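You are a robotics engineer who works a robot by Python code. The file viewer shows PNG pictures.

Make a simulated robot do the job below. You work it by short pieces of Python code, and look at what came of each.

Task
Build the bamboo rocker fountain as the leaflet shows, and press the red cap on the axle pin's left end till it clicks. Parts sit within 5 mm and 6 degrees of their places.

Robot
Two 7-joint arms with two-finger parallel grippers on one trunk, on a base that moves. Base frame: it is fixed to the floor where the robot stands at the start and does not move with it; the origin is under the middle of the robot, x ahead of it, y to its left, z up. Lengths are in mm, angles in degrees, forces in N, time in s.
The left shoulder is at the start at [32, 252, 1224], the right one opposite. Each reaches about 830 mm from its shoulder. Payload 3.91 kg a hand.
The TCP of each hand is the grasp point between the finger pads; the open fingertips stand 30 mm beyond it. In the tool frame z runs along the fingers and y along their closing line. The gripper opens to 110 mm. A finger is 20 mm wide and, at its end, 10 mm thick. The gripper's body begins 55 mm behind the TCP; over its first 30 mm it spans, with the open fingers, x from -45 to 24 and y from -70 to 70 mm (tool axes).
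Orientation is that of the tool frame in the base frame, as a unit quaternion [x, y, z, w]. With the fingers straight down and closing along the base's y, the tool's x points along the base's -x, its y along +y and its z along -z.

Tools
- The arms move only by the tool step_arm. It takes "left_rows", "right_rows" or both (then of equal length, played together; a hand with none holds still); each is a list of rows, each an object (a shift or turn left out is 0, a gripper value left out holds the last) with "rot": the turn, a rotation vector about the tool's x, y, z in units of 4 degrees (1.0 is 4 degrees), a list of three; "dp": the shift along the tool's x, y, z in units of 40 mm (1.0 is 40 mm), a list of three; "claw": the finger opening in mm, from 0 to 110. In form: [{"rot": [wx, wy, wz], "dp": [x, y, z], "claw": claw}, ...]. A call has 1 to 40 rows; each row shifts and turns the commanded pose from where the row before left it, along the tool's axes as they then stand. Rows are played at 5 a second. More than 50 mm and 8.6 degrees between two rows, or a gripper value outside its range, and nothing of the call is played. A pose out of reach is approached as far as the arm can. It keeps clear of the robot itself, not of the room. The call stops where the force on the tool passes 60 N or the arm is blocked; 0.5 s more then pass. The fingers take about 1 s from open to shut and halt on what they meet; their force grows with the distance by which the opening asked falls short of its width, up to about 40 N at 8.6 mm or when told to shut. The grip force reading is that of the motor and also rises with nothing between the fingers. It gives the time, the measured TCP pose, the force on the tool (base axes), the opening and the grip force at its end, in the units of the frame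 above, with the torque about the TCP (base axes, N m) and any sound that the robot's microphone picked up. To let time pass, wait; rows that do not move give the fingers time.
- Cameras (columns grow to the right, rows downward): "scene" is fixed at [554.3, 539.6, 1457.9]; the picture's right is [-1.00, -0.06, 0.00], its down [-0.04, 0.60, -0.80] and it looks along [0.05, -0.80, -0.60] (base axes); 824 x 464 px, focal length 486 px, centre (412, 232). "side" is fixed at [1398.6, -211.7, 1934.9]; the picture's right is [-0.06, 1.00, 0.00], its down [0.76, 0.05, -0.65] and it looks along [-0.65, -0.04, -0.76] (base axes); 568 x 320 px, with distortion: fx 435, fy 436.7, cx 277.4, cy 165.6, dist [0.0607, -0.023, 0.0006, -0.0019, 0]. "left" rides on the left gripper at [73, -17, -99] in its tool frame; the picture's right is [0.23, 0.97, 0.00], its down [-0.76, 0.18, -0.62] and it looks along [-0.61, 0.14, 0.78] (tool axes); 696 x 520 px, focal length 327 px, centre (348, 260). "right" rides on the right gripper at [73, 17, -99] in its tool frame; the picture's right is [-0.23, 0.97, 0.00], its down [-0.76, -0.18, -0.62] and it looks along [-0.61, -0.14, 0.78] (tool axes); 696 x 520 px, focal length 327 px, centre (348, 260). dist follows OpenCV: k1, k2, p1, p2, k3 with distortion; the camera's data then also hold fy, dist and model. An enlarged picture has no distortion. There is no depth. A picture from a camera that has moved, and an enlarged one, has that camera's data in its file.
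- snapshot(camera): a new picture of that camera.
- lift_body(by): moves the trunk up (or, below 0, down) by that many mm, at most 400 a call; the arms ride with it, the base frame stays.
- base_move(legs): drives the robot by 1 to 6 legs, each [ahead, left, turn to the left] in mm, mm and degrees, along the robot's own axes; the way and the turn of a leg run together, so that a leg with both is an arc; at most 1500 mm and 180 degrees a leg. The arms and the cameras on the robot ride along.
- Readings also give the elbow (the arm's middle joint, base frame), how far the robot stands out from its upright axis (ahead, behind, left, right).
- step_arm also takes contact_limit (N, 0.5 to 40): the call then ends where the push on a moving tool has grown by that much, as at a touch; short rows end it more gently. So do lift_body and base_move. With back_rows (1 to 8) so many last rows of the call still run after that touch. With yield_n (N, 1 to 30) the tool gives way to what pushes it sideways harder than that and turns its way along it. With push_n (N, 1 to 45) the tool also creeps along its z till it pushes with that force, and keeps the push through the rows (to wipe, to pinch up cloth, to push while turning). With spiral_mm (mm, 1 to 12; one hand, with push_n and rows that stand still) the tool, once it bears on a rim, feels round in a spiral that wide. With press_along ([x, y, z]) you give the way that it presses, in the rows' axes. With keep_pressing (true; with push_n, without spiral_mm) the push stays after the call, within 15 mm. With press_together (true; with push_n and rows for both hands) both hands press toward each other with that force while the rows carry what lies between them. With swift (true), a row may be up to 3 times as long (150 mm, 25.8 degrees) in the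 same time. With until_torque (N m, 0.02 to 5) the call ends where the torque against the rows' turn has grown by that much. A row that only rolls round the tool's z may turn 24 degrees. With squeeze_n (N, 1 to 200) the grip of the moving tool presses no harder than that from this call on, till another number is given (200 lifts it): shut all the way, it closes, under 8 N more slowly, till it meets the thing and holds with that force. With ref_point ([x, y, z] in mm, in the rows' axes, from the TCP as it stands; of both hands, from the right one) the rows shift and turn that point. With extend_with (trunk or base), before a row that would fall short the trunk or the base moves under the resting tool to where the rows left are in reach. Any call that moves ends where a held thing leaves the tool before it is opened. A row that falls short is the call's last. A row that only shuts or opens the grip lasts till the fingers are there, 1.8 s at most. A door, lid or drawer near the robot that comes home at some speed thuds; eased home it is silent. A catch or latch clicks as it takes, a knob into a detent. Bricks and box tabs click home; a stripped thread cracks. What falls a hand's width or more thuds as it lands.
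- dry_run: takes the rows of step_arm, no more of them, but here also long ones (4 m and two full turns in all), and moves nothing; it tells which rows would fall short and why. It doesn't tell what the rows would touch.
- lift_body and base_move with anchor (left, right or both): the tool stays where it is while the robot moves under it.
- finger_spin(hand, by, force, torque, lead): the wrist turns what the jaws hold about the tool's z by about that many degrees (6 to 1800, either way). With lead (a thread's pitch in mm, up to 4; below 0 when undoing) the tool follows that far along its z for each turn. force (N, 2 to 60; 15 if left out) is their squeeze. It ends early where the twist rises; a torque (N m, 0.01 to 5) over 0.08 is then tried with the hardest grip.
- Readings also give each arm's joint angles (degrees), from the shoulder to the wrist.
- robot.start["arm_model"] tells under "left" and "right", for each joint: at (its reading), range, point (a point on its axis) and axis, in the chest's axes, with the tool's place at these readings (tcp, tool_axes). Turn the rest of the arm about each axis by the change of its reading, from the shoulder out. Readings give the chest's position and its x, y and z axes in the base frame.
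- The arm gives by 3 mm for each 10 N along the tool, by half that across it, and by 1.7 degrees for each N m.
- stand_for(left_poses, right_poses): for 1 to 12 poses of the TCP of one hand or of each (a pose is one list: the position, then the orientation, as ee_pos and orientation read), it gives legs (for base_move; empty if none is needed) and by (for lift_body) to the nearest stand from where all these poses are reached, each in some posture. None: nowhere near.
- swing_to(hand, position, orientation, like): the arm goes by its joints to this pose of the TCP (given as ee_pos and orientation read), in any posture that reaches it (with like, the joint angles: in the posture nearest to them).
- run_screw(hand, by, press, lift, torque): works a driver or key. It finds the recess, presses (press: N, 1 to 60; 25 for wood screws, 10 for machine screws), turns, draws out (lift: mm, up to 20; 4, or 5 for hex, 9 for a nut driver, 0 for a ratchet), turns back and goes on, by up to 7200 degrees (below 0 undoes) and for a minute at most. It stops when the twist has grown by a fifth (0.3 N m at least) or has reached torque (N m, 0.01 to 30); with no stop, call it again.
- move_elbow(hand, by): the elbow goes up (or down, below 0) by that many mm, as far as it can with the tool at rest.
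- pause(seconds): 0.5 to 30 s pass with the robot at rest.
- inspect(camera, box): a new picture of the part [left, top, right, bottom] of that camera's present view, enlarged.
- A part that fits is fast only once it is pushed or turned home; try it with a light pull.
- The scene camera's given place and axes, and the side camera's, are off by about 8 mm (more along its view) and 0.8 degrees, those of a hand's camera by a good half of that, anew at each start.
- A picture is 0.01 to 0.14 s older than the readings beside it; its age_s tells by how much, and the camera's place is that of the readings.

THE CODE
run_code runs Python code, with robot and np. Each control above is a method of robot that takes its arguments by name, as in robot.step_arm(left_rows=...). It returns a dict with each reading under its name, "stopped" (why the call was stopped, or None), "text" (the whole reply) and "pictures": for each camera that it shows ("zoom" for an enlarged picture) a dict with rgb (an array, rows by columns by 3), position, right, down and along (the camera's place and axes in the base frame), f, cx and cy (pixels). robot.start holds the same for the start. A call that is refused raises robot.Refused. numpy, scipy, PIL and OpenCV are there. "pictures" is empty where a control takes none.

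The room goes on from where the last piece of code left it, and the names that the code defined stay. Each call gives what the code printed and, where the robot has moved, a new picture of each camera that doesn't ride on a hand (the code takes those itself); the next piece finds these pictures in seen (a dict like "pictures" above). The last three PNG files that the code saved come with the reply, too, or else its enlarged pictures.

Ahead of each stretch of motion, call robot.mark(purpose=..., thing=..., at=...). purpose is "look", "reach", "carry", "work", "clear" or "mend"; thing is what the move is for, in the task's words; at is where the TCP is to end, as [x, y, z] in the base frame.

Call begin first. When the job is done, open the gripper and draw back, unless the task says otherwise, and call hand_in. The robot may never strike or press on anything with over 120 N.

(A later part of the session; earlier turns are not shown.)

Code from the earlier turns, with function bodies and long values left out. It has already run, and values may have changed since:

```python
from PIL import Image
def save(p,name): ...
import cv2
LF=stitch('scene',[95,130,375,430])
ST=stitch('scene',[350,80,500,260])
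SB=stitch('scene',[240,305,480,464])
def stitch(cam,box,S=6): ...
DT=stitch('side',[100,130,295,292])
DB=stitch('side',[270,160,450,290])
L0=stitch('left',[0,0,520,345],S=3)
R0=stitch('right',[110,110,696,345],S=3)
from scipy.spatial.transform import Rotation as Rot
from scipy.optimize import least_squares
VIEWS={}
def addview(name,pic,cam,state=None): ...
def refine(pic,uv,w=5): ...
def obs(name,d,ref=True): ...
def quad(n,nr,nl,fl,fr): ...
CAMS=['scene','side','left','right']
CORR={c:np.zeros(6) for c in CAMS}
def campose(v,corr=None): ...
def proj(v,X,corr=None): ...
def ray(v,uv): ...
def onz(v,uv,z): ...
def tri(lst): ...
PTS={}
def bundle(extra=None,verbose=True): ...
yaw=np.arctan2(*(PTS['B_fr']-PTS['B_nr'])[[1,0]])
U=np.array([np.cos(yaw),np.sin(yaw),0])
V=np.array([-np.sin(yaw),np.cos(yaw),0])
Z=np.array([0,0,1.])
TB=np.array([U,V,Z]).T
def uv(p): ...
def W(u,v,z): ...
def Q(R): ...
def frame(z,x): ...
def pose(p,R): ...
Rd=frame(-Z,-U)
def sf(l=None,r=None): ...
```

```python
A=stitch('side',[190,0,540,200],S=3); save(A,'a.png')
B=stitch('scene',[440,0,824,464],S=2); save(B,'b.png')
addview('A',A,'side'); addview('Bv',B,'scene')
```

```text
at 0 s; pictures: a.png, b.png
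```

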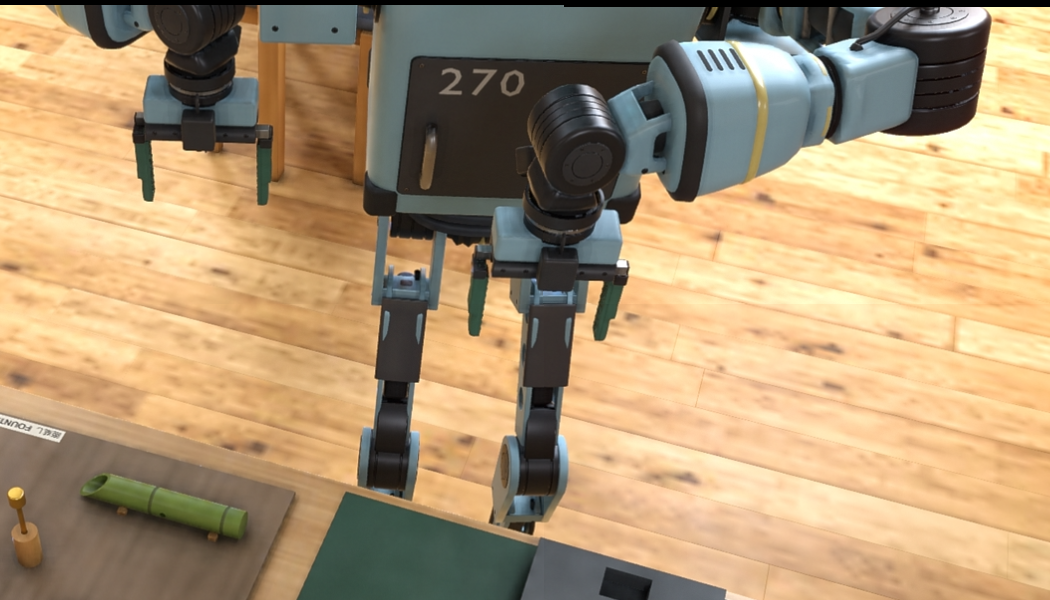

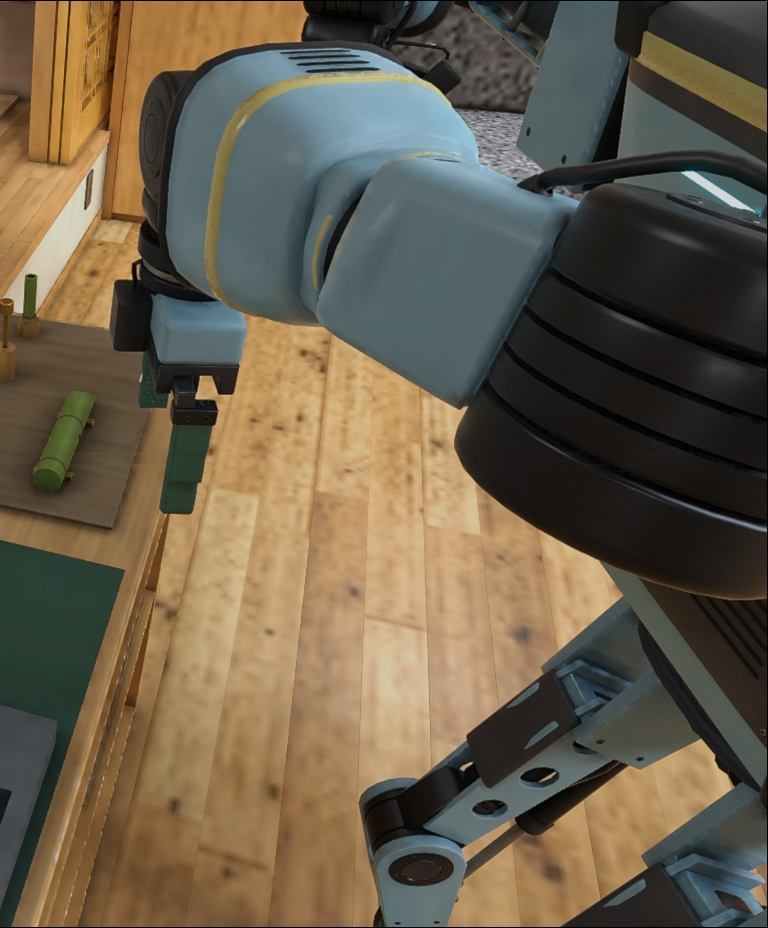

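```python
print('knee',tri([('A',(388,455)),('Bv',(411,835))]))
AM=robot.start['arm_model']
def fk(hand,q,full=False):
    m=AM[hand]; R=np.eye(3);t=np.zeros(3);pts=[];axs=[]
    for i in range(7):
        a=np.array(m['axis'][i]);a=a/np.linalg.norm(a);p=np.array(m['point'][i])
        pts.append(R@p+t);axs.append(R@a)
        Ri=Rot.from_rotvec(a*np.radians(q[i]-m['at'][i])).as_matrix()
        t=R@(p-Ri@p)+t; R=R@Ri
    P=R@np.array(m['tcp'])+t; RR=R@np.array(m['tool_axes']).T
    return (P,RR,np.array(pts),np.array(axs)) if full else (P,RR)
st=robot.start
Cp=np.array(st['chest position']);CR=np.array(st['chest axes']).T
for h in ['left','right']:
    P,R,pts,ax=fk(h,st[h+'_joint angles'],True); print(Cp+CR@P,st[h+'_ee_pos']); print((pts@CR.T+Cp))
    print(np.linalg.norm(pts[3]-pts[1]),np.linalg.norm(pts[5]-pts[3]),np.linalg.norm(P-pts[5]))
    print(fk(h,[0,0,0,0,0,0,0],True))
def rows_to(p0,R0,p1,R1,n=1):
    rv=Rot.from_matrix(R0.T@R1).as_rotvec(); out=[]
    for i in range(n):
        Ri=R0@Rot.from_rotvec(rv*i/n).as_matrix()
        out.append(dict(dp=list(Ri.T@(p1-p0)/n/40),rot=list(np.degrees(rv)/n/4)))
    return out
p0=np.array(st['right_ee_pos']);R0_=Rot.from_quat(st['right_orientation']).as_matrix()
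for tgt in [W(801,-353,890),W(756,-251,820),W(556,-220,800),W(576,248,890)]:
    print(robot.dry_run(right_rows=rows_to(p0,R0_,tgt,Rd,1))['text'])
```

```text
knee [  57.8  -111.4   445.25]
[ 432.38   -6.85 1088.07] [431.7, -6.3, 1086.6]
[[  31.67  181.8  1225.03]
 [  31.67  251.8  1225.03]
 [ 125.97  272.03 1250.73]
 [ 353.16  290.31 1307.61]
 [ 398.05  197.93 1303.23]
 [ 432.21   -6.67 1278.07]
 [ 432.26   -6.73 1223.04]]
334.169433072786 308.7438456172652 190.00055263081182
(array([  19.97,  252.01, -830.11]), array([[-1.,  0.,  0.],
       [ 0.,  1.,  0.],
       [-0.,  0., -1.]]), array([[  20.  ,  182.  ,    0.  ],
       [  20.  ,  252.  ,    0.  ],
       [  20.  ,  251.99,  -99.82],
       [  49.99,  251.94, -332.82],
       [  19.98,  251.95, -431.15],
       [  19.94,  251.98, -640.11],
       [  19.95,  251.97, -695.13]]), array([[ 0., -1.,  0.],
       [ 1.,  0.,  0.],
       [-0.,  0.,  1.],
       [-0., -1.,  0.],
       [-0.,  0.,  1.],
       [-0., -1.,  0.],
       [-0., -0.,  1.]]))
[ 260.45 -345.77 1104.52] [261.5, -345.2, 1103.7]
[[  31.67 -182.2  1225.03]
 [  31.67 -252.2  1225.03]
 [  32.24 -351.29 1237.19]
 [  62.6  -581.47 1272.78]
 [ 142.01 -517.48 1285.19]
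 [ 260.69 -345.8  1294.53]
 [ 260.62 -345.82 1239.53]]
334.1471236643115 308.635349768486 190.01647296457222
(array([  20.02, -252.02, -829.99]), array([[-1., -0., -0.],
       [ 0.,  1., -0.],
       [ 0., -0., -1.]]), array([[  20.  , -182.  ,    0.  ],
       [  20.  , -252.  ,    0.  ],
       [  20.02, -252.01,  -99.84],
       [  49.99, -251.97, -332.8 ],
       [  19.98, -251.98, -431.05],
       [  19.96, -252.04, -639.97],
       [  19.98, -252.02, -694.97]]), array([[ 0., -1.,  0.],
       [-1.,  0.,  0.],
       [-0., -0., -1.],
       [ 0., -1.,  0.],
       [-0., -0., -1.],
       [ 0., -1.,  0.],
       [-0., -0., -1.]]))
right hand would fall short: row 1 (row 1: joint 1, 7 at its end (1 is at the shoulder); short by 113.0 mm and 4.0 degrees; no clear posture reaches the last pose from here; it does with the base 100.0 mm ahead and 0.0 to the left and the trunk moved by -150.0; with extend_with the robot looks for a place from which the rows are in reach)
right hand would fall short: row 1 (row 1: joint 1, 2 at its end (1 is at the shoulder); short by 93.0 mm and 4.0 degrees; the last pose is in reach with the trunk moved by -100.0 mm; with extend_with the robot looks for a place from which the rows are in reach)
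every row is in reach
right hand would fall short: row 1 (row 1: joint 1, 2 at its end (1 is at the shoulder); short by 287.0 mm and 8.0 degrees; no clear posture reaches the last pose from here; it does with the base 0.0 mm ahead and 100.0 to the left and the trunk moved by -150.0; with extend_with the robot looks for a place from which the rows are in reach)
at 0 s; pictures: scene, side
```

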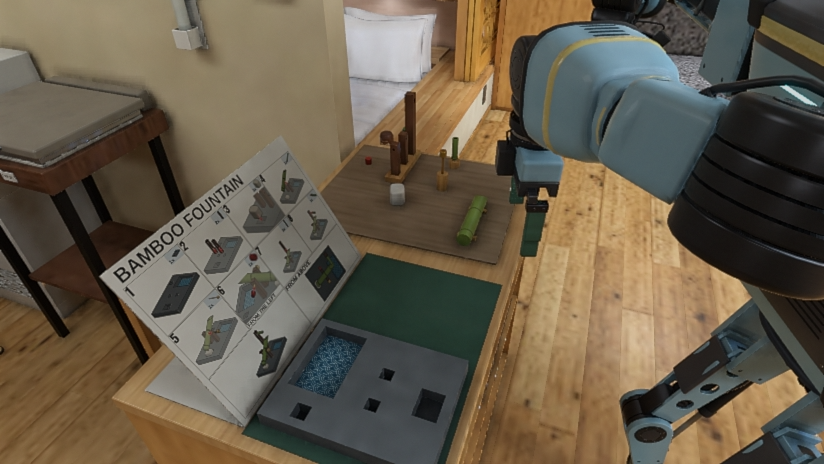

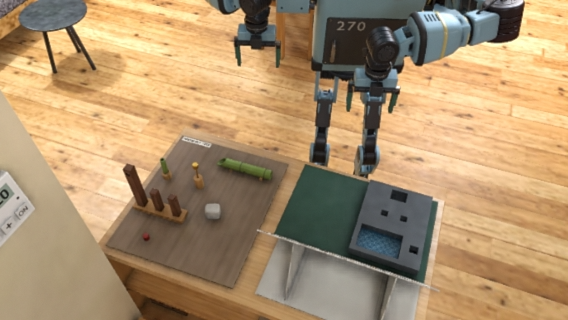

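```python
RNG={h:np.array(AM[h]['range']) for h in AM}
def jac(hand,q):
    P,R,pts,ax=fk(hand,q,True)
    J=np.vstack([np.cross(ax,P-pts).T,ax.T*200])*np.pi/180
    return P,R,J,pts
def ik(hand,Pt,Rt,q0,it=80,mid=0.05):
    q=np.array(q0,float); lo,hi=RNG[hand].T; c=(lo+hi)/2; hw=(hi-lo)/2
    for k in range(it):
        P,R,J,pts=jac(hand,q)
        e=np.concatenate([Pt-P,Rot.from_matrix(Rt@R.T).as_rotvec()*200])
        Ji=J.T@np.linalg.inv(J@J.T+0.05*np.eye(6))
        g=-((q-c)/hw)**5*hw*mid*(k<it-10)
        dq=Ji@e+(np.eye(7)-Ji@J)@g
        dq*=min(1,15/max(1e-9,abs(dq).max()))
        q=np.clip(q+dq,lo,hi)
    P,R,J,pts=jac(hand,q)
    err=np.linalg.norm(np.concatenate([Pt-P,Rot.from_matrix(Rt@R.T).as_rotvec()*200]))
    return q,err,np.minimum(q-lo,hi-q).min(),pts
def chest_at(x,y,hd,cx=45,cz=1110,tilt=21):
    Rz=Rot.from_euler('z',hd,degrees=True).as_matrix()
    return np.array([x,y,0])+Rz@np.array([cx,0,cz]),Rz@Rot.from_euler('y',tilt,degrees=True).as_matrix()
def solve(hand,P,R,ch,seeds=None):
    best=None
    for q0 in seeds or [[50,40,-30,70,0,30,0],[50,40,30,70,0,30,0],[60,50,-60,70,-70,60,-90],[60,50,60,70,70,60,90],[30,80,10,90,-70,80,-120]]:
        q,e,m,pts=ik(hand,ch[1].T@(P-ch[0]),ch[1].T@R,q0,it=50)
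        sc=m if e<1 else -e
        if best is None or sc>best[0]: best=(sc,q,pts@ch[1].T+ch[0])
    return best
def tilted(dirv,a,flip=False):
    # fingers point down and lean toward dirv by a deg; camera on the trailing side
    d=np.array(dirv,float); a=np.radians(a)
    z=d*np.sin(a)-Z*np.cos(a); x=-d*np.cos(a)-Z*np.sin(a)
    return frame(z,-x if flip else x)
T1={'P1':(W(801,-354,875),tilted(U,25)),'HL':(W(576,306,875),tilted(U,25)),'P2':(W(803,-414,875),tilted(U,40)),'HR':(W(576,248,875),tilted(V,40)),'stone':(W(756,-251,835),tilted(U,0)),'S':(W(495,277,840),tilted(U,0)),'PT':(W(804,-474,960),tilted(U,40)),'HT':(W(671,353,960),tilted(V,40)),'spout':(W(673,-468,875),tilted(U,0)),'spin':(W(671,280,957),frame(V,Z))}
import time
t=time.time()
for (u0,v0,hd) in [(200,100,0),(200,150,0),(200,150,15),(230,150,-17),(230,200,-17),(200,200,0)]:
    p=W(u0,v0,0); ch=chest_at(p[0],p[1],hd)
    print(u0,v0,hd,{k:round(float(solve('right',P,R,ch)[0])) for k,(P,R) in T1.items()})
print(time.time()-t)
```

```text
200 100 0 {'P1': 43, 'HL': 17, 'P2': 44, 'HR': 20, 'stone': 30, 'S': 23, 'PT': 46, 'HT': 37, 'spout': 33, 'spin': 35}
200 150 0 {'P1': 46, 'HL': 24, 'P2': 49, 'HR': 13, 'stone': 30, 'S': 28, 'PT': 48, 'HT': 42, 'spout': 33, 'spin': 30}
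200 150 15 {'P1': 40, 'HL': 20, 'P2': 39, 'HR': 0, 'stone': 35, 'S': 15, 'PT': 35, 'HT': 26, 'spout': 36, 'spin': 17}
230 150 -17 {'P1': 43, 'HL': 6, 'P2': 56, 'HR': 24, 'stone': 22, 'S': 12, 'PT': 56, 'HT': 23, 'spout': 43, 'spin': 41}
230 200 -17 {'P1': 46, 'HL': 13, 'P2': 66, 'HR': 17, 'stone': 23, 'S': 20, 'PT': 55, 'HT': 32, 'spout': 37, 'spin': 36}
200 200 0 {'P1': 47, 'HL': 23, 'P2': 46, 'HR': 7, 'stone': 47, 'S': 18, 'PT': 46, 'HT': 35, 'spout': 32, 'spin': 26}
3.3997159004211426
at 0 s; pictures: none, as the robot has not moved
```

```python
S={}
def upd(o):
    global S
    S=o; return o
def cur(h): return np.array(S[h+'_ee_pos'],float),Rot.from_quat(S[h+'_orientation']).as_matrix()
def brief(o=None):
    o=o or S
    print('stopped:',o.get('stopped'),'| t',o.get('time'))
    for h in ['left','right']:
        if h+'_ee_pos' in o: print(h,'uv',uv(o[h+'_ee_pos']),'F',uv(o[h+'_wrist_force']),'w',o[h+'_grip_width'],'g',o[h+'_grip_force'],'q',o[h+'_joint angles'])
robot.mark(purpose='reach',thing='first short post',at=[float(a) for a in W(801,-354,875)])
o=upd(robot.lift_body(by=-120)); print(o['text'])
```

```text
time: 2.0
left_ee_pos: [433.0, -7.2, 966.6]
left_orientation: [0.001, 1.0, -0.001, 0.002]
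left_wrist_force: [0.5, -0.8, 0.2]
left_ft_torque: [0.02, 0.05, -0.01]
left_grip_width: 109.9
left_grip_force: 0.1
left_joint angles: [121.3, 12.7, -80.1, 102.7, -87.0, 99.5, -89.7]
left_elbow: [404.0, 295.5, 1105.8]
right_ee_pos: [263.3, -344.6, 922.7]
right_orientation: [-0.001, 0.992, -0.002, -0.124]
right_wrist_force: [0.0, 0.0, 0.3]
right_ft_torque: [0.02, -0.01, 0.0]
right_grip_width: 109.9
right_grip_force: 0.0
right_joint angles: [16.7, 97.8, 13.9, 143.9, -73.8, 92.2, -124.8]
right_elbow: [111.5, -581.7, 1137.7]
trunk travel left (down, up): [-358.0, 156.0]
robot x, y, heading: [-0.8, 1.2, 0.0]
stands out: [486.0, 304.0, 353.0, 653.0]
chest position: [54.8, 0.2, 1103.9]
chest axes: [[0.8641, -0.0001, -0.5033], [0.0, 1.0, -0.0002], [0.5033, 0.0002, 0.8641]]
at 2 s; pictures: scene, side
```

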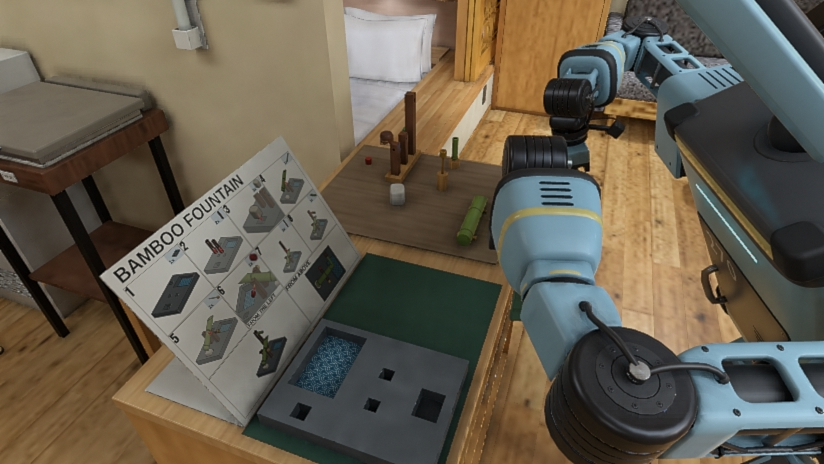

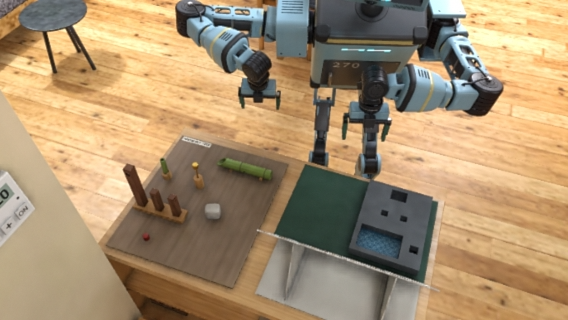

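```python
from scipy.spatial.transform import Slerp
from scipy.ndimage import gaussian_filter1d
def path(p0,R0,wps,vmax=40,wmax=7.0,blend=25,ease=True,n=None,claw0=None):
    """wps: list of (p,R,claw or None). Returns list of (p,R,claw) row poses on a rounded path."""
    P=[np.array(p0,float)];Rs=[R0];C=[claw0]
    for w in wps:
        P.append(np.array(w[0],float));Rs.append(w[1] if w[1] is not None else Rs[-1]);C.append(w[2] if len(w)>2 and w[2] is not None else C[-1])
    L=[max(np.linalg.norm(P[i+1]-P[i])/vmax,np.degrees(Rot.from_matrix(Rs[i].T@Rs[i+1]).magnitude())/wmax,1e-3) for i in range(len(P)-1)]
    s=np.concatenate([[0],np.cumsum(L)]); N=600; ss=np.linspace(0,s[-1],N)
    pp=np.stack([np.interp(ss,s,np.array(P)[:,k]) for k in range(3)],1)
    qq=Slerp(s,Rot.from_matrix(Rs))(np.clip(ss,0,s[-1])).as_quat()
    for i in range(1,N):
        if qq[i]@qq[i-1]<0: qq[i]=-qq[i]
    if len(wps)>1 and blend>0:
        sig=min(blend/vmax/(s[-1]/N),N/8)
        def sm(a):
            ext=np.vstack([2*a[0]-a[:0:-1],a,2*a[-1]-a[-2::-1]]); return gaussian_filter1d(ext,sig,axis=0)[N-1:2*N-1]
        pp=sm(pp);qq=sm(qq)
    e=1.5 if ease else 0
    if n is None: n=max(1,int(np.ceil(s[-1]+e)))
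    tt=np.linspace(0,n,2000); ee=min(e,n/2)
    vel=np.minimum(1,np.minimum(tt,n-tt)/ee) if ee>0 else np.ones_like(tt)
    pos=np.cumsum(vel); pos=(pos-pos[0])/(pos[-1]-pos[0])
    out=[]
    for k in range(1,n+1):
        f=np.interp(k,tt,pos)*(N-1); i=min(int(f),N-2); a=f-i
        p=pp[i]*(1-a)+pp[i+1]*a; q=qq[i]*(1-a)+qq[i+1]*a
        c=None if C[-1] is None else float(np.interp(f/(N-1)*s[-1],s,[x if x is not None else C[-1] for x in C]))
        out.append((p,Rot.from_quat(q).as_matrix(),c))
    out[-1]=(P[-1],Rs[-1],C[-1])
    return out
def torows(p0,R0,poses):
    rows=[];p,R=np.array(p0,float),R0
    for (p1,R1,c) in poses:
        r=dict(dp=[float(a) for a in R.T@(p1-p)/40],rot=[float(a) for a in np.degrees(Rot.from_matrix(R.T@R1).as_rotvec())/4])
        if c is not None: r['claw']=float(c)
        rows.append(r);p,R=p1,R1
    return rows
def virt(stand):
    # maps a base-frame pose to where it would lie for the robot as it stands now
    x,y,hd=S['robot x, y, heading']
    Rn=Rot.from_euler('z',hd,degrees=True).as_matrix();Rs=Rot.from_euler('z',stand[2],degrees=True).as_matrix()
    M=Rn@Rs.T
    return lambda p,R:(np.array([x,y,0])+M@(p-np.array([stand[0],stand[1],0])),M@R)
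def dry(hand,seq,stand=None):
    f=virt(stand) if stand is not None else (lambda p,R:(p,R))
    p0,R0=cur(hand)
    rows=torows(p0,R0,[f(w[0],w[1])+(None,) for w in seq])
    try: return robot.dry_run(**{hand+'_rows':rows})['text']
    except robot.Refused as e: return 'REF '+str(e)
def up(t,d): return (t[0]+Z*d,t[1])
for (u0,v0,hd) in [(200,180,0),(200,190,-8),(200,200,-17)]:
    p=W(u0,v0,0); stand=(p[0],p[1],hd); print('---',u0,v0,hd,p)
    seq=[up(T1['P1'],80),T1['P1'],up(T1['P1'],60),(W(640,-50,950),T1['P1'][1]),up(T1['HL'],60),T1['HL'],up(T1['HL'],80),(W(640,-50,950),T1['P1'][1]),up(T1['P2'],60),T1['P2'],up(T1['P2'],60),(W(640,-50,950),tilted((U+V)/2**.5,40)),up(T1['HR'],60),T1['HR']]
    print(dry('right',seq,stand))
    print(dry('right',[up(T1['stone'],80),T1['stone'],up(T1['stone'],80),up(T1['S'],80),T1['S']],stand))
    print(dry('right',[up(T1['PT'],80),T1['PT'],up(T1['PT'],80),(W(640,-50,1030),tilted((U+V)/2**.5,40)),up(T1['HT'],80),T1['HT'],up(T1['HT'],80),up(T1['spout'],80),T1['spout'],up(T1['spout'],80),(T1['spin'][0]-V*60,T1['spin'][1]),T1['spin']],stand))
```

```text
--- 200 180 0 [244.68 111.95   0.  ]
right hand would fall short: row 4, 5, 6, 7, 8, 9, 10, 11, 12, 13, 14 (row 4: joint 4 at its end (1 is at the shoulder); short by 63.0 mm and 0.0 degrees; another posture of the arm reaches the last pose; with extend_with the robot looks for a place from which the rows are in reach)
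right hand would fall short: row 4, 5 (row 4: joint 2 at its end (1 is at the shoulder); short by 107.0 mm and 0.0 degrees; another posture of the arm reaches the last pose; with extend_with the robot looks for a place from which the rows are in reach)
right hand would fall short: row 1, 2, 3, 4, 5, 6, 7, 8, 9, 10, 11 (row 1: joint 1, 7 at its end (1 is at the shoulder); short by 173.0 mm and 20.0 degrees; another posture of the arm reaches the last pose; with extend_with the robot looks for a place from which the rows are in reach)
--- 200 190 -8 [247.67 121.49   0.  ]
right hand would fall short: row 4, 5, 6, 7, 8, 9, 10, 11, 12, 13 (row 4: joint 4 at its end (1 is at the shoulder); short by 11.0 mm and 0.0 degrees; another posture of the arm reaches the last pose; with extend_with the robot looks for a place from which the rows are in reach)
right hand would fall short: row 4, 5 (row 4: joint 2 at its end (1 is at the shoulder); short by 145.0 mm and 0.0 degrees; another posture of the arm reaches the last pose; with extend_with the robot looks for a place from which the rows are in reach)
right hand would fall short: row 1, 2, 3, 4, 5, 6, 7, 8, 9, 10, 11 (row 1: joint 7 at its end (1 is at the shoulder); short by 165.0 mm and 19.0 degrees; another posture of the arm reaches the last pose; with extend_with the robot looks for a place from which the rows are in reach)
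--- 200 200 -17 [250.66 131.03   0.  ]
right hand would fall short: row 1, 3, 5, 6, 7, 8, 9, 10, 11, 12, 13, 14 (row 1: joint 7 at its end (1 is at the shoulder); short by 9.0 mm and 1.0 degrees; the last pose is in reach with the trunk moved by 50.0 mm; with extend_with the robot looks for a place from which the rows are in reach)
right hand would fall short: row 4, 5 (row 4: joint 2 at its end (1 is at the shoulder); short by 194.0 mm and 0.0 degrees; another posture of the arm reaches the last pose; with extend_with the robot looks for a place from which the rows are in reach)
right hand would fall short: row 1, 2, 3, 4, 5, 6, 7, 8, 9, 10, 11, 12 (row 1: joint 7 at its end (1 is at the shoulder); short by 154.0 mm and 17.0 degrees; the last pose is in reach with the trunk moved by 50.0 mm; with extend_with the robot looks for a place from which the rows are in reach)
at 2 s; pictures: scene, side
```

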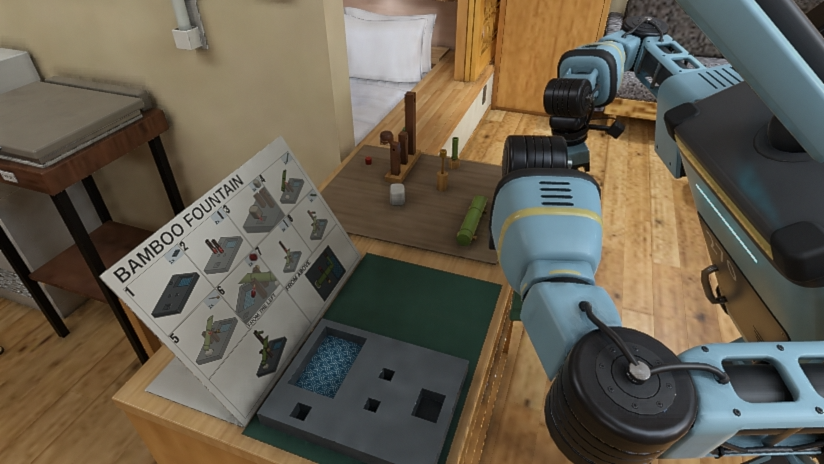

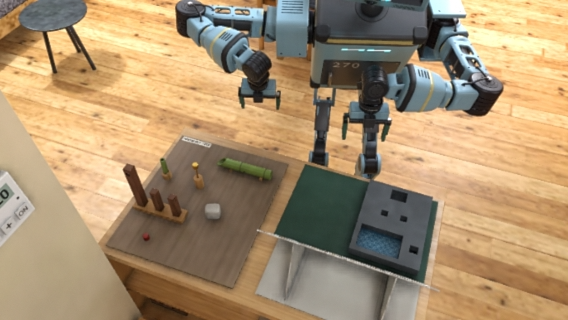

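```python
def chest_at(x,y,hd,cx=55.5,cz=1104,tilt=30.2):
    Rz=Rot.from_euler('z',hd,degrees=True).as_matrix()
    return np.array([x,y,0])+Rz@np.array([cx,0,cz]),Rz@Rot.from_euler('y',tilt,degrees=True).as_matrix()
def track(hand,q0,seq,ch,names=None,show=True,step=40):
    q=np.array(q0,float); P,R=fk(hand,q); p,R=ch[0]+ch[1]@P,ch[1]@R; worst=99
    for i,w in enumerate(seq):
        mm=99;ee=0
        for (p1,R1,_) in path(p,R,[w[:2]],vmax=step,ease=False):
            q,e,m,pts=ik(hand,ch[1].T@(p1-ch[0]),ch[1].T@R1,q,it=18,mid=0.1); mm=min(mm,m);ee=max(ee,e)
        p,R=w[0],w[1]; worst=min(worst,mm if ee<1 else -ee)
        if show: print(names[i] if names else i,uv(p).round(),'q',q.round(),'m %.0f e %.0f'%(mm,ee),'elbow',uv(ch[0]+ch[1]@pts[3]).round())
    return q,worst
p=W(180,200,0); ch=chest_at(p[0],p[1],-5)
print('shoulder',uv(ch[0]+ch[1]@np.array([20,-252,0])))
seq=[up(T1['P1'],80),T1['P1'],up(T1['P1'],60),(W(730,-50,950),T1['P1'][1]),up(T1['HL'],60),T1['HL'],up(T1['HL'],80),(W(730,-50,950),T1['P1'][1]),up(T1['P2'],60),T1['P2'],up(T1['P2'],60),(W(730,-50,950),tilted((U+V)/2**.5,40)),up(T1['HR'],60),T1['HR'],up(T1['HR'],60),(W(700,0,930),Rd),up(T1['stone'],80),T1['stone'],up(T1['stone'],80),(W(680,50,930),Rd),up(T1['S'],80),T1['S']]
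track('right',S['right_joint angles'],seq,ch)
stand=(p[0],p[1],-5)
print(dry('right',seq,stand))
```

```text
shoulder [ 305.21  -30.49 1093.94]
0 [ 801. -354.  955.] q [ -11.   92.   45.   80.  -91.   69. -172.] m 0 e 12 elbow [ 413. -347. 1104.]
1 [ 801. -354.  875.] q [ -14.   93.   33.   80.  -88.   55. -172.] m 0 e 11 elbow [ 417. -345. 1101.]
2 [ 801. -354.  935.] q [  -3.   92.   34.   81.  -90.   66. -172.] m 0 e 12 elbow [ 412. -347. 1104.]
3 [730. -50. 950.] q [  -1.  119.   25.  126. -100.   58. -109.] m 5 e 0 elbow [ 478. -283. 1229.]
4 [576. 306. 935.] q [ -49.  147.   84.  124. -104.   95.  -52.] m 0 e 185 elbow [ 623. -121. 1145.]
5 [576. 306. 875.] q [ -60.  147.   81.  124. -114.   98.  -51.] m 0 e 197 elbow [ 627. -120. 1089.]
6 [576. 306. 955.] q [ -46.  147.   85.  124. -101.   95.  -53.] m 0 e 189 elbow [ 620. -121. 1161.]
7 [730. -50. 950.] q [  -7.  115.   33.  126. -102.   63. -110.] m 0 e 132 elbow [ 479. -294. 1203.]
8 [ 803. -414.  935.] q [ -15.   83.   50.   78.  -92.   53. -172.] m 0 e 51 elbow [ 378. -356. 1068.]
9 [ 803. -414.  875.] q [ -12.   83.   36.   76.  -88.   43. -172.] m 0 e 55 elbow [ 381. -354. 1062.]
10 [ 803. -414.  935.] q [ -11.   83.   46.   78.  -92.   54. -172.] m 0 e 53 elbow [ 378. -355. 1064.]
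11 [730. -50. 950.] q [ -12.   93.   42.  124.  -92.   48. -172.] m 0 e 47 elbow [ 417. -345. 1106.]
12 [576. 248. 935.] q [ -18.  147.   40.  133. -103.    8. -148.] m 0 e 34 elbow [ 565. -142. 1271.]
13 [576. 248. 875.] q [ -35.  147.   48.  131. -122.   18. -140.] m 0 e 11 elbow [ 607. -131. 1196.]
14 [576. 248. 935.] q [ -23.  147.   46.  133.  -98.   15. -155.] m 0 e 11 elbow [ 579. -137. 1253.]
15 [700.  -0. 930.] q [ -20.  126.   44.  115.  -74.   70. -119.] m 2 e 0 elbow [ 534. -242. 1215.]
16 [ 756. -251.  915.] q [ -10.  106.   30.   88.  -77.   79. -161.] m 11 e 0 elbow [ 460. -320. 1158.]
17 [ 756. -251.  835.] q [ -23.  108.   30.   87.  -77.   66. -162.] m 10 e 0 elbow [ 477. -313. 1142.]
18 [ 756. -251.  915.] q [ -11.  106.   31.   88.  -78.   79. -161.] m 11 e 0 elbow [ 460. -320. 1156.]
19 [680.  50. 930.] q [ -22.  133.   47.  117.  -72.   68. -110.] m 14 e 0 elbow [ 553. -210. 1228.]
20 [495. 277. 920.] q [-49. 147.  84. 127. -84.  81. -55.] m 0 e 132 elbow [ 623. -121. 1146.]
21 [495. 277. 840.] q [-64. 147.  81. 126. -99.  84. -53.] m 0 e 144 elbow [ 626. -120. 1069.]
REF row 20 goes too far
at 2 s; pictures: scene, side
```

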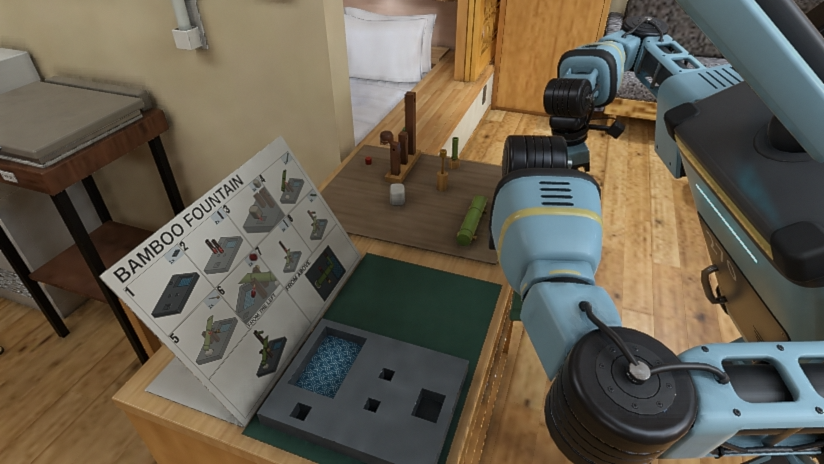

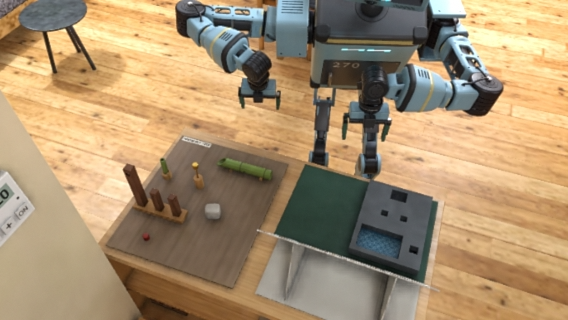

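```python
for q0 in ([90,60,-60,80,90,-55,10],[70,40,-20,70,30,-70,20]):
    q,e,m,pts=ik('right',ch[1].T@(seq[0][0]-ch[0]),ch[1].T@seq[0][1],q0,it=30,mid=0.02); print(q,e)
    track('right',q,seq,ch)
```

```text
[ 93.73  88.35 -56.78  80.46  86.28 -71.61   4.39] 3.630357971092092e-13
0 [ 801. -354.  955.] q [ 93.  88. -56.  80.  86. -72.   4.] m 43 e 0 elbow [ 414. -346. 1093.]
1 [ 801. -354.  875.] q [ 84.  88. -61.  80.  88. -58.   5.] m 50 e 0 elbow [ 414. -346. 1084.]
2 [ 801. -354.  935.] q [ 88.  89. -55.  81.  87. -68.   5.] m 47 e 0 elbow [ 412. -347. 1091.]
3 [730. -50. 950.] q [ 97.  72. -58. 126.  68. -90.  61.] m 18 e 0 elbow [ 490. -307. 1059.]
4 [576. 306. 935.] q [131.   7. -96. 117.  76. -94. 122.] m 11 e 0 elbow [ 628.   31. 1152.]
5 [576. 306. 875.] q [ 123.    6. -101.  116.   67.  -93.  124.] m 22 e 0 elbow [ 633.   36. 1105.]
6 [576. 306. 955.] q [133.   7. -95. 117.  79. -95. 121.] m 20 e 0 elbow [ 626.   29. 1166.]
7 [730. -50. 950.] q [115.  74. -79. 126.  70. -85.  64.] m 11 e 0 elbow [ 487. -311. 1090.]
8 [ 803. -414.  935.] q [ 92.  95. -68.  77.  98. -45.  -7.] m 20 e 0 elbow [ 379. -356. 1106.]
9 [ 803. -414.  875.] q [ 87.  94. -72.  76. 103. -35. -10.] m 52 e 0 elbow [ 388. -354. 1097.]
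10 [ 803. -414.  935.] q [ 90.  96. -66.  77.  99. -45.  -7.] m 51 e 0 elbow [ 379. -356. 1107.]
11 [730. -50. 950.] q [ 88.  88. -57. 124.  87. -52.   4.] m 20 e 0 elbow [ 417. -345. 1087.]
12 [576. 248. 935.] q [ 96.  41. -67. 133.  75. -68.   9.] m 8 e 0 elbow [ 592. -170.  995.]
13 [576. 248. 875.] q [ 89.  42. -71. 131.  67. -62.   6.] m 12 e 0 elbow [ 576. -178.  965.]
14 [576. 248. 935.] q [ 97.  41. -67. 133.  75. -67.   9.] m 11 e 0 elbow [ 593. -171.  997.]
15 [700.  -0. 930.] q [118.  62. -83. 115.  91. -95.  65.] m 10 e 0 elbow [ 544. -265. 1092.]
16 [ 756. -251.  915.] q [110.  80. -76.  88.  88. -94.  20.] m 20 e 0 elbow [ 458. -328. 1086.]
17 [ 756. -251.  835.] q [ 99.  79. -77.  87.  87. -82.  20.] m 27 e 0 elbow [ 459. -326. 1067.]
18 [ 756. -251.  915.] q [106.  80. -71.  88.  87. -95.  20.] m 20 e 0 elbow [ 458. -327. 1082.]
19 [680.  50. 930.] q [119.  56. -84. 117.  92. -95.  74.] m 19 e 0 elbow [ 568. -237. 1094.]
20 [495. 277. 920.] q [127.  12. -92. 122.  95. -86. 123.] m 17 e 0 elbow [ 636.    3. 1130.]
21 [495. 277. 840.] q [116.  11. -99. 121.  82. -84. 123.] m 22 e 0 elbow [ 636.    5. 1067.]
[ 50.28  75.19   3.88  80.46  70.41 -86.02   1.37] 3.213464838232323e-13
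0 [ 801. -354.  955.] q [ 50.  79.  -0.  80.  75. -82.   3.] m 33 e 0 elbow [ 424. -339. 1043.]
1 [ 801. -354.  875.] q [ 38.  78.  -1.  80.  76. -69.   3.] m 40 e 0 elbow [ 413. -340. 1030.]
2 [ 801. -354.  935.] q [ 46.  83.  -5.  81.  80. -75.   4.] m 40 e 0 elbow [ 416. -344. 1061.]
3 [730. -50. 950.] q [ -1. 119.  25. 126.  80. -58.  71.] m 18 e 0 elbow [ 478. -283. 1229.]
4 [576. 306. 935.] q [-50. 147.  84. 124.  76. -96. 128.] m 0 e 185 elbow [ 623. -120. 1141.]
5 [576. 306. 875.] q [ -61.  147.   82.  124.   65. -100.  129.] m 0 e 198 elbow [ 627. -120. 1084.]
6 [576. 306. 955.] q [-47. 147.  85. 124.  79. -95. 127.] m 0 e 190 elbow [ 620. -121. 1158.]
7 [730. -50. 950.] q [-11. 112.  39. 126.  77. -66.  69.] m 0 e 132 elbow [ 480. -300. 1186.]
8 [ 803. -414.  935.] q [  8.  79.  34.  77.  82. -59.  -7.] m 20 e 0 elbow [ 381. -352. 1041.]
9 [ 803. -414.  875.] q [ 10.  77.  24.  76.  83. -51.  -9.] m 60 e 0 elbow [ 379. -349. 1025.]
10 [ 803. -414.  935.] q [ 10.  78.  33.  77.  81. -60.  -7.] m 55 e 0 elbow [ 382. -351. 1037.]
11 [730. -50. 950.] q [  7.  95.  21. 124.  90. -45.   4.] m 20 e 0 elbow [ 417. -344. 1119.]
12 [576. 248. 935.] q [-33. 142.  58. 133.  82. -26.  20.] m 5 e 0 elbow [ 594. -156. 1206.]
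13 [576. 248. 875.] q [-42. 143.  56. 131.  64. -25.  29.] m 4 e 0 elbow [ 611. -146. 1162.]
14 [576. 248. 935.] q [-33. 142.  59. 133.  82. -27.  20.] m 4 e 0 elbow [ 595. -157. 1203.]
15 [700.  -0. 930.] q [-21. 126.  46. 115. 106. -72.  62.] m 8 e 0 elbow [ 534. -245. 1209.]
16 [ 756. -251.  915.] q [-10. 106.  29.  88. 103. -78.  18.] m 26 e 0 elbow [ 460. -319. 1160.]
17 [ 756. -251.  835.] q [-21. 108.  27.  87. 104. -65.  18.] m 39 e 0 elbow [ 479. -311. 1146.]
18 [ 756. -251.  915.] q [ -9. 107.  27.  88. 104. -78.  18.] m 37 e 0 elbow [ 460. -318. 1162.]
19 [680.  50. 930.] q [-23. 132.  49. 117. 107. -69.  70.] m 15 e 0 elbow [ 554. -213. 1222.]
20 [495. 277. 920.] q [-49. 147.  84. 127.  96. -81. 125.] m 0 e 132 elbow [ 623. -121. 1145.]
21 [495. 277. 840.] q [-64. 147.  81. 126.  81. -85. 126.] m 0 e 144 elbow [ 626. -120. 1067.]
at 2 s; pictures: none, as the robot has not moved
```

```python
z=robot.inspect(camera='scene',box=[520,70,660,180])['pictures']['zoom']; save(z,'a.png'); addview('tmp',z,'scene')
z2=robot.inspect(camera='side',box=[215,45,310,115])['pictures']['zoom']; save(z2,'b.png'); addview('tmp2',z2,'side')
def crop(view,X,half=60,k=5):
    v=VIEWS[view]; c=proj(v,X); x0,y0=int(c[0])-half,int(c[1])-half
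    im=Image.fromarray(v['pic']['rgb']).crop((x0,y0,x0+2*half,y0+2*half)).resize((2*half*k,2*half*k),Image.BICUBIC)
    return np.array(im),(x0,y0)
a,o1=crop('ST',W(801,-354,875),50,6);b,o2=crop('ST',W(803,-414,875),50,6);c,o3=crop('DT',W(801,-354,875),50,6)
Image.fromarray(np.clip(np.hstack([a,b,c])*1.6,0,255).astype(np.uint8)).save('c.png');print(o1,o2,o3)
```

```text
(221, 353) (268, 292) (389, 361)
at 2 s; pictures: a.png, b.png, c.png
```

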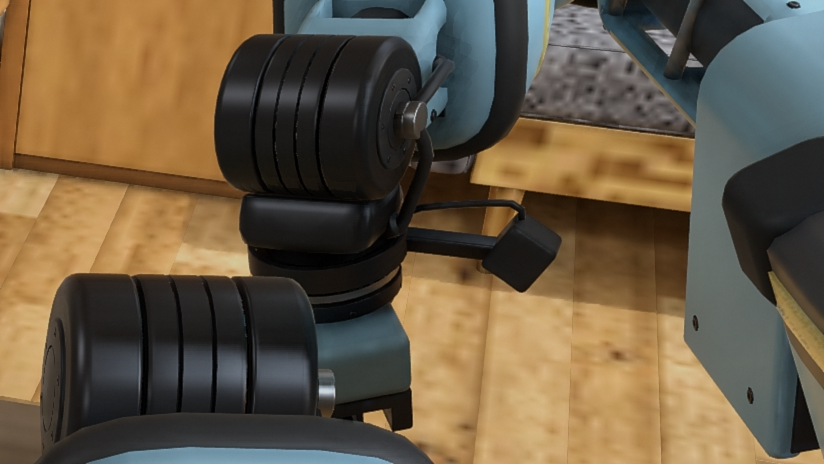

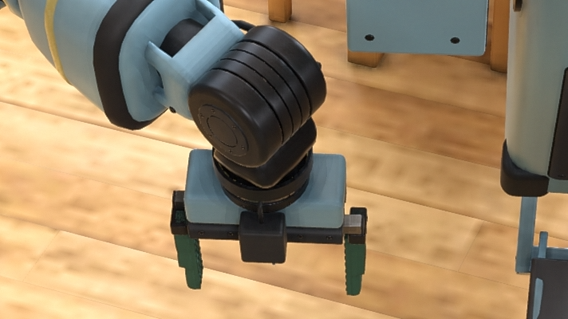

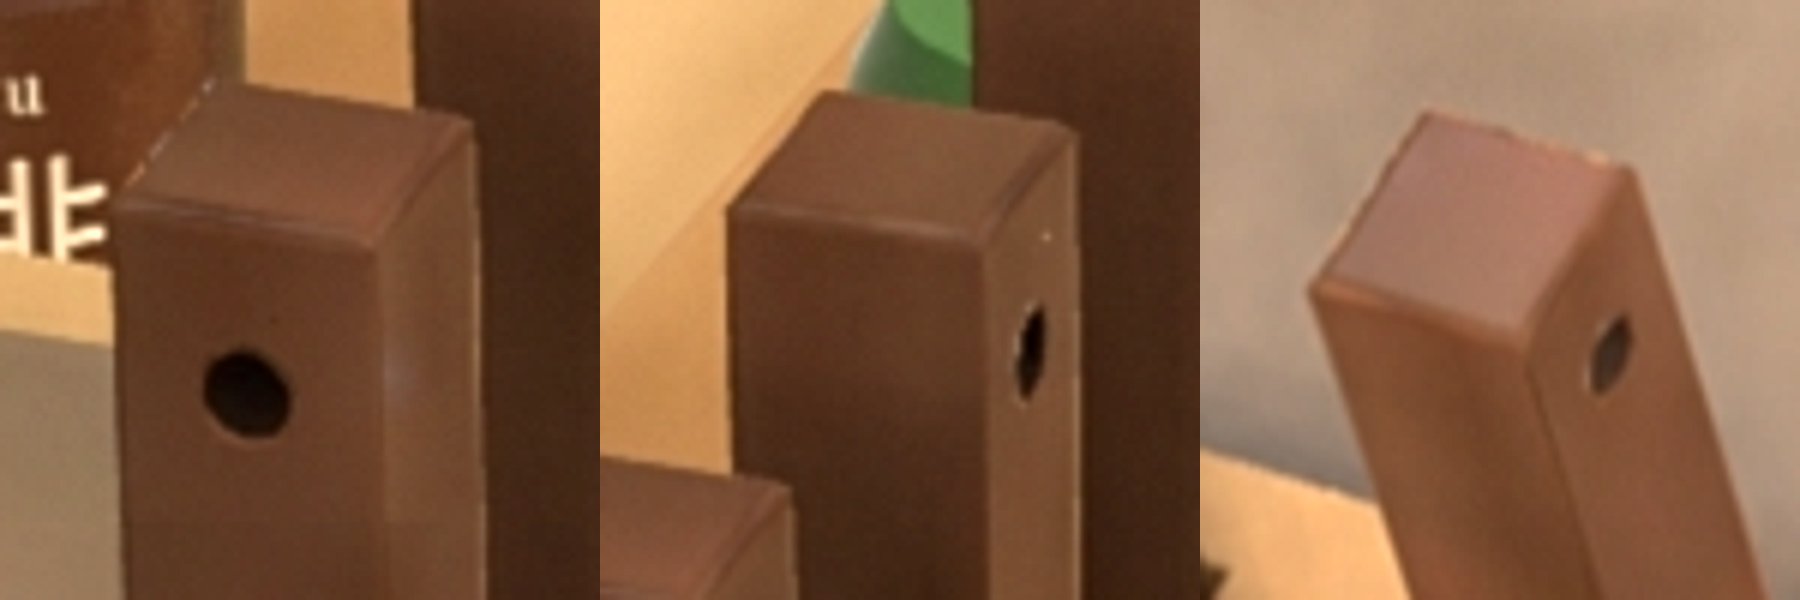

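```python
def chest_now(): return np.array(S['chest position'],float),np.array(S['chest axes']).T
def jpath(hand,q0,q1,ch,n=8):
    for a in np.linspace(0,1,n+1):
        P,R,pts,_=fk(hand,np.array(q0)*(1-a)+np.array(q1)*a,True)
        print(round(a,2),'tcp',uv(ch[0]+ch[1]@P).round(),'z',uv(ch[1]@R[:,2]),'elbow',uv(ch[0]+ch[1]@pts[3]).round())
def ikw(hand,P,R,q0,ch,mid=0.01):
    q,e,m,pts=ik(hand,ch[1].T@(P-ch[0]),ch[1].T@R,q0,it=60,mid=mid); return q,e,m
X_=np.array([1.,0,0]);Y_=np.array([0,1.,0])
chn=chest_now()
Ppark=np.array([440,330,960.]);Rpark=tilted(np.array([.8,-.6,0]),35)
q,e,m=ikw('left',Ppark,Rpark,[80,45,-45,120,70,-70,20],chn); print(q,e,m); jpath('left',S['left_joint angles'],q,chn); qLpark=q
p=W(170,215,0); standA=(p[0],p[1],-8); ch=chest_at(*standA); print(standA)
pre1=(T1['P1'][0]-T1['P1'][1][:,2]*70,T1['P1'][1])
q,e,m=ikw('right',*pre1,[90,65,-55,80,80,-70,5],ch); print(q,e,m); jpath('right',S['right_joint angles'],q,ch); qR1=q
track('right',q,seq,ch)
```

```text
[ 67.39  87.62 -31.65 132.03  87.96 -60.65   7.56] 4.984488837142416e-13 11.96597468860216
0.0 tcp [414. 123. 968.] z [ 0.01 -0.   -1.  ] elbow [ 296.  404. 1105.]
0.12 tcp [372.  89. 995.] z [-0.23 -0.54 -0.81] elbow [ 268.  451. 1070.]
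0.25 tcp [ 363.   87. 1067.] z [-0.24 -0.91 -0.35] elbow [ 229.  493. 1041.]
0.38 tcp [ 392.  133. 1140.] z [ 0.02 -0.99  0.12] elbow [ 181.  528. 1019.]
0.5 tcp [ 438.  218. 1174.] z [ 0.41 -0.84  0.36] elbow [ 128.  556. 1007.]
0.62 tcp [ 471.  313. 1154.] z [ 0.77 -0.57  0.3 ] elbow [  73.  575. 1008.]
0.75 tcp [ 466.  392. 1092.] z [ 0.94 -0.33 -0.03] elbow [  19.  588. 1022.]
0.88 tcp [ 415.  437. 1017.] z [ 0.87 -0.2  -0.46] elbow [ -30.  592. 1048.]
1.0 tcp [321. 446. 960.] z [ 0.54 -0.19 -0.82] elbow [ -69.  590. 1086.]
(np.float64(226.52059712444344), np.float64(154.31597155960748), -8)
[ 86.94  86.37 -51.37  80.8   85.81 -70.06   3.19] 5.376881582083568e-13 44.93924543546076
0.0 tcp [488. -83. 924.] z [-0.24 -0.04 -0.97] elbow [ 377. -339. 1138.]
0.12 tcp [517. -13. 955.] z [-0.26  0.49 -0.83] elbow [ 370. -342. 1131.]
0.25 tcp [ 589.   24. 1020.] z [-0.04  0.86 -0.51] elbow [ 365. -344. 1123.]
0.38 tcp [ 687.   -1. 1088.] z [ 0.35  0.92 -0.16] elbow [ 362. -346. 1115.]
0.5 tcp [ 782.  -86. 1127.] z [0.74 0.67 0.04] elbow [ 363. -346. 1107.]
0.62 tcp [ 841. -200. 1115.] z [ 0.96  0.26 -0.01] elbow [ 365. -346. 1099.]
0.75 tcp [ 853. -301. 1060.] z [ 0.95 -0.07 -0.29] elbow [ 370. -344. 1093.]
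0.88 tcp [ 824. -354.  989.] z [ 0.74 -0.17 -0.65] elbow [ 376. -343. 1088.]
1.0 tcp [ 771. -354.  938.] z [ 0.42  0.   -0.91] elbow [ 384. -340. 1085.]
0 [ 801. -354.  955.] q [ 92.  79. -49.  73.  81. -76.   0.] m 39 e 0 elbow [ 418. -326. 1071.]
1 [ 801. -354.  875.] q [ 82.  79. -52.  73.  83. -64.   1.] m 45 e 0 elbow [ 413. -327. 1056.]
2 [ 801. -354.  935.] q [ 89.  80. -49.  73.  82. -73.   1.] m 42 e 0 elbow [ 416. -327. 1068.]
3 [730. -50. 950.] q [100.  68. -61. 121.  67. -89.  58.] m 23 e 0 elbow [ 473. -294. 1057.]
4 [576. 306. 935.] q [130.   7. -96. 116.  75. -94. 118.] m 14 e 0 elbow [ 610.   22. 1148.]
5 [576. 306. 875.] q [ 123.    6. -100.  115.   66.  -92.  120.] m 23 e 0 elbow [ 614.   26. 1102.]
6 [576. 306. 955.] q [132.   7. -94. 116.  78. -94. 118.] m 21 e 0 elbow [ 607.   20. 1162.]
7 [730. -50. 950.] q [116.  70. -79. 121.  70. -83.  60.] m 14 e 0 elbow [ 470. -299. 1088.]
8 [ 803. -414.  935.] q [ 92.  87. -62.  70.  96. -50. -11.] m 25 e 0 elbow [ 381. -341. 1086.]
9 [ 803. -414.  875.] q [ 83.  86. -63.  68. 100. -41. -13.] m 60 e 0 elbow [ 386. -339. 1073.]
10 [ 803. -414.  935.] q [ 87.  87. -57.  70.  95. -50. -11.] m 60 e 0 elbow [ 381. -341. 1084.]
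11 [730. -50. 950.] q [ 84.  81. -51. 119.  87. -56.  -0.] m 25 e 0 elbow [ 406. -331. 1066.]
12 [576. 248. 935.] q [ 95.  40. -65. 129.  78. -68.   4.] m 12 e 0 elbow [ 564. -169.  990.]
13 [576. 248. 875.] q [ 89.  41. -70. 128.  70. -63.   0.] m 15 e 0 elbow [ 549. -176.  962.]
14 [576. 248. 935.] q [ 96.  40. -66. 129.  78. -67.   4.] m 15 e 0 elbow [ 565. -170.  995.]
15 [700.  -0. 930.] q [119.  58. -84. 110.  91. -95.  61.] m 13 e 0 elbow [ 525. -253. 1094.]
16 [ 756. -251.  915.] q [113.  74. -79.  81.  87. -94.  16.] m 21 e 0 elbow [ 453. -309. 1085.]
17 [ 756. -251.  835.] q [103.  73. -79.  80.  86. -84.  16.] m 26 e 0 elbow [ 454. -307. 1061.]
18 [ 756. -251.  915.] q [110.  74. -75.  81.  86. -95.  16.] m 20 e 0 elbow [ 454. -309. 1080.]
19 [680.  50. 930.] q [121.  53. -86. 113.  92. -94.  70.] m 19 e 0 elbow [ 546. -227. 1097.]
20 [495. 277. 920.] q [126.  12. -92. 121.  95. -86. 119.] m 20 e 0 elbow [ 615.   -7. 1128.]
21 [495. 277. 840.] q [116.  12. -99. 120.  82. -84. 119.] m 23 e 0 elbow [ 616.   -5. 1068.]
at 2 s; pictures: none, as the robot has not moved
```

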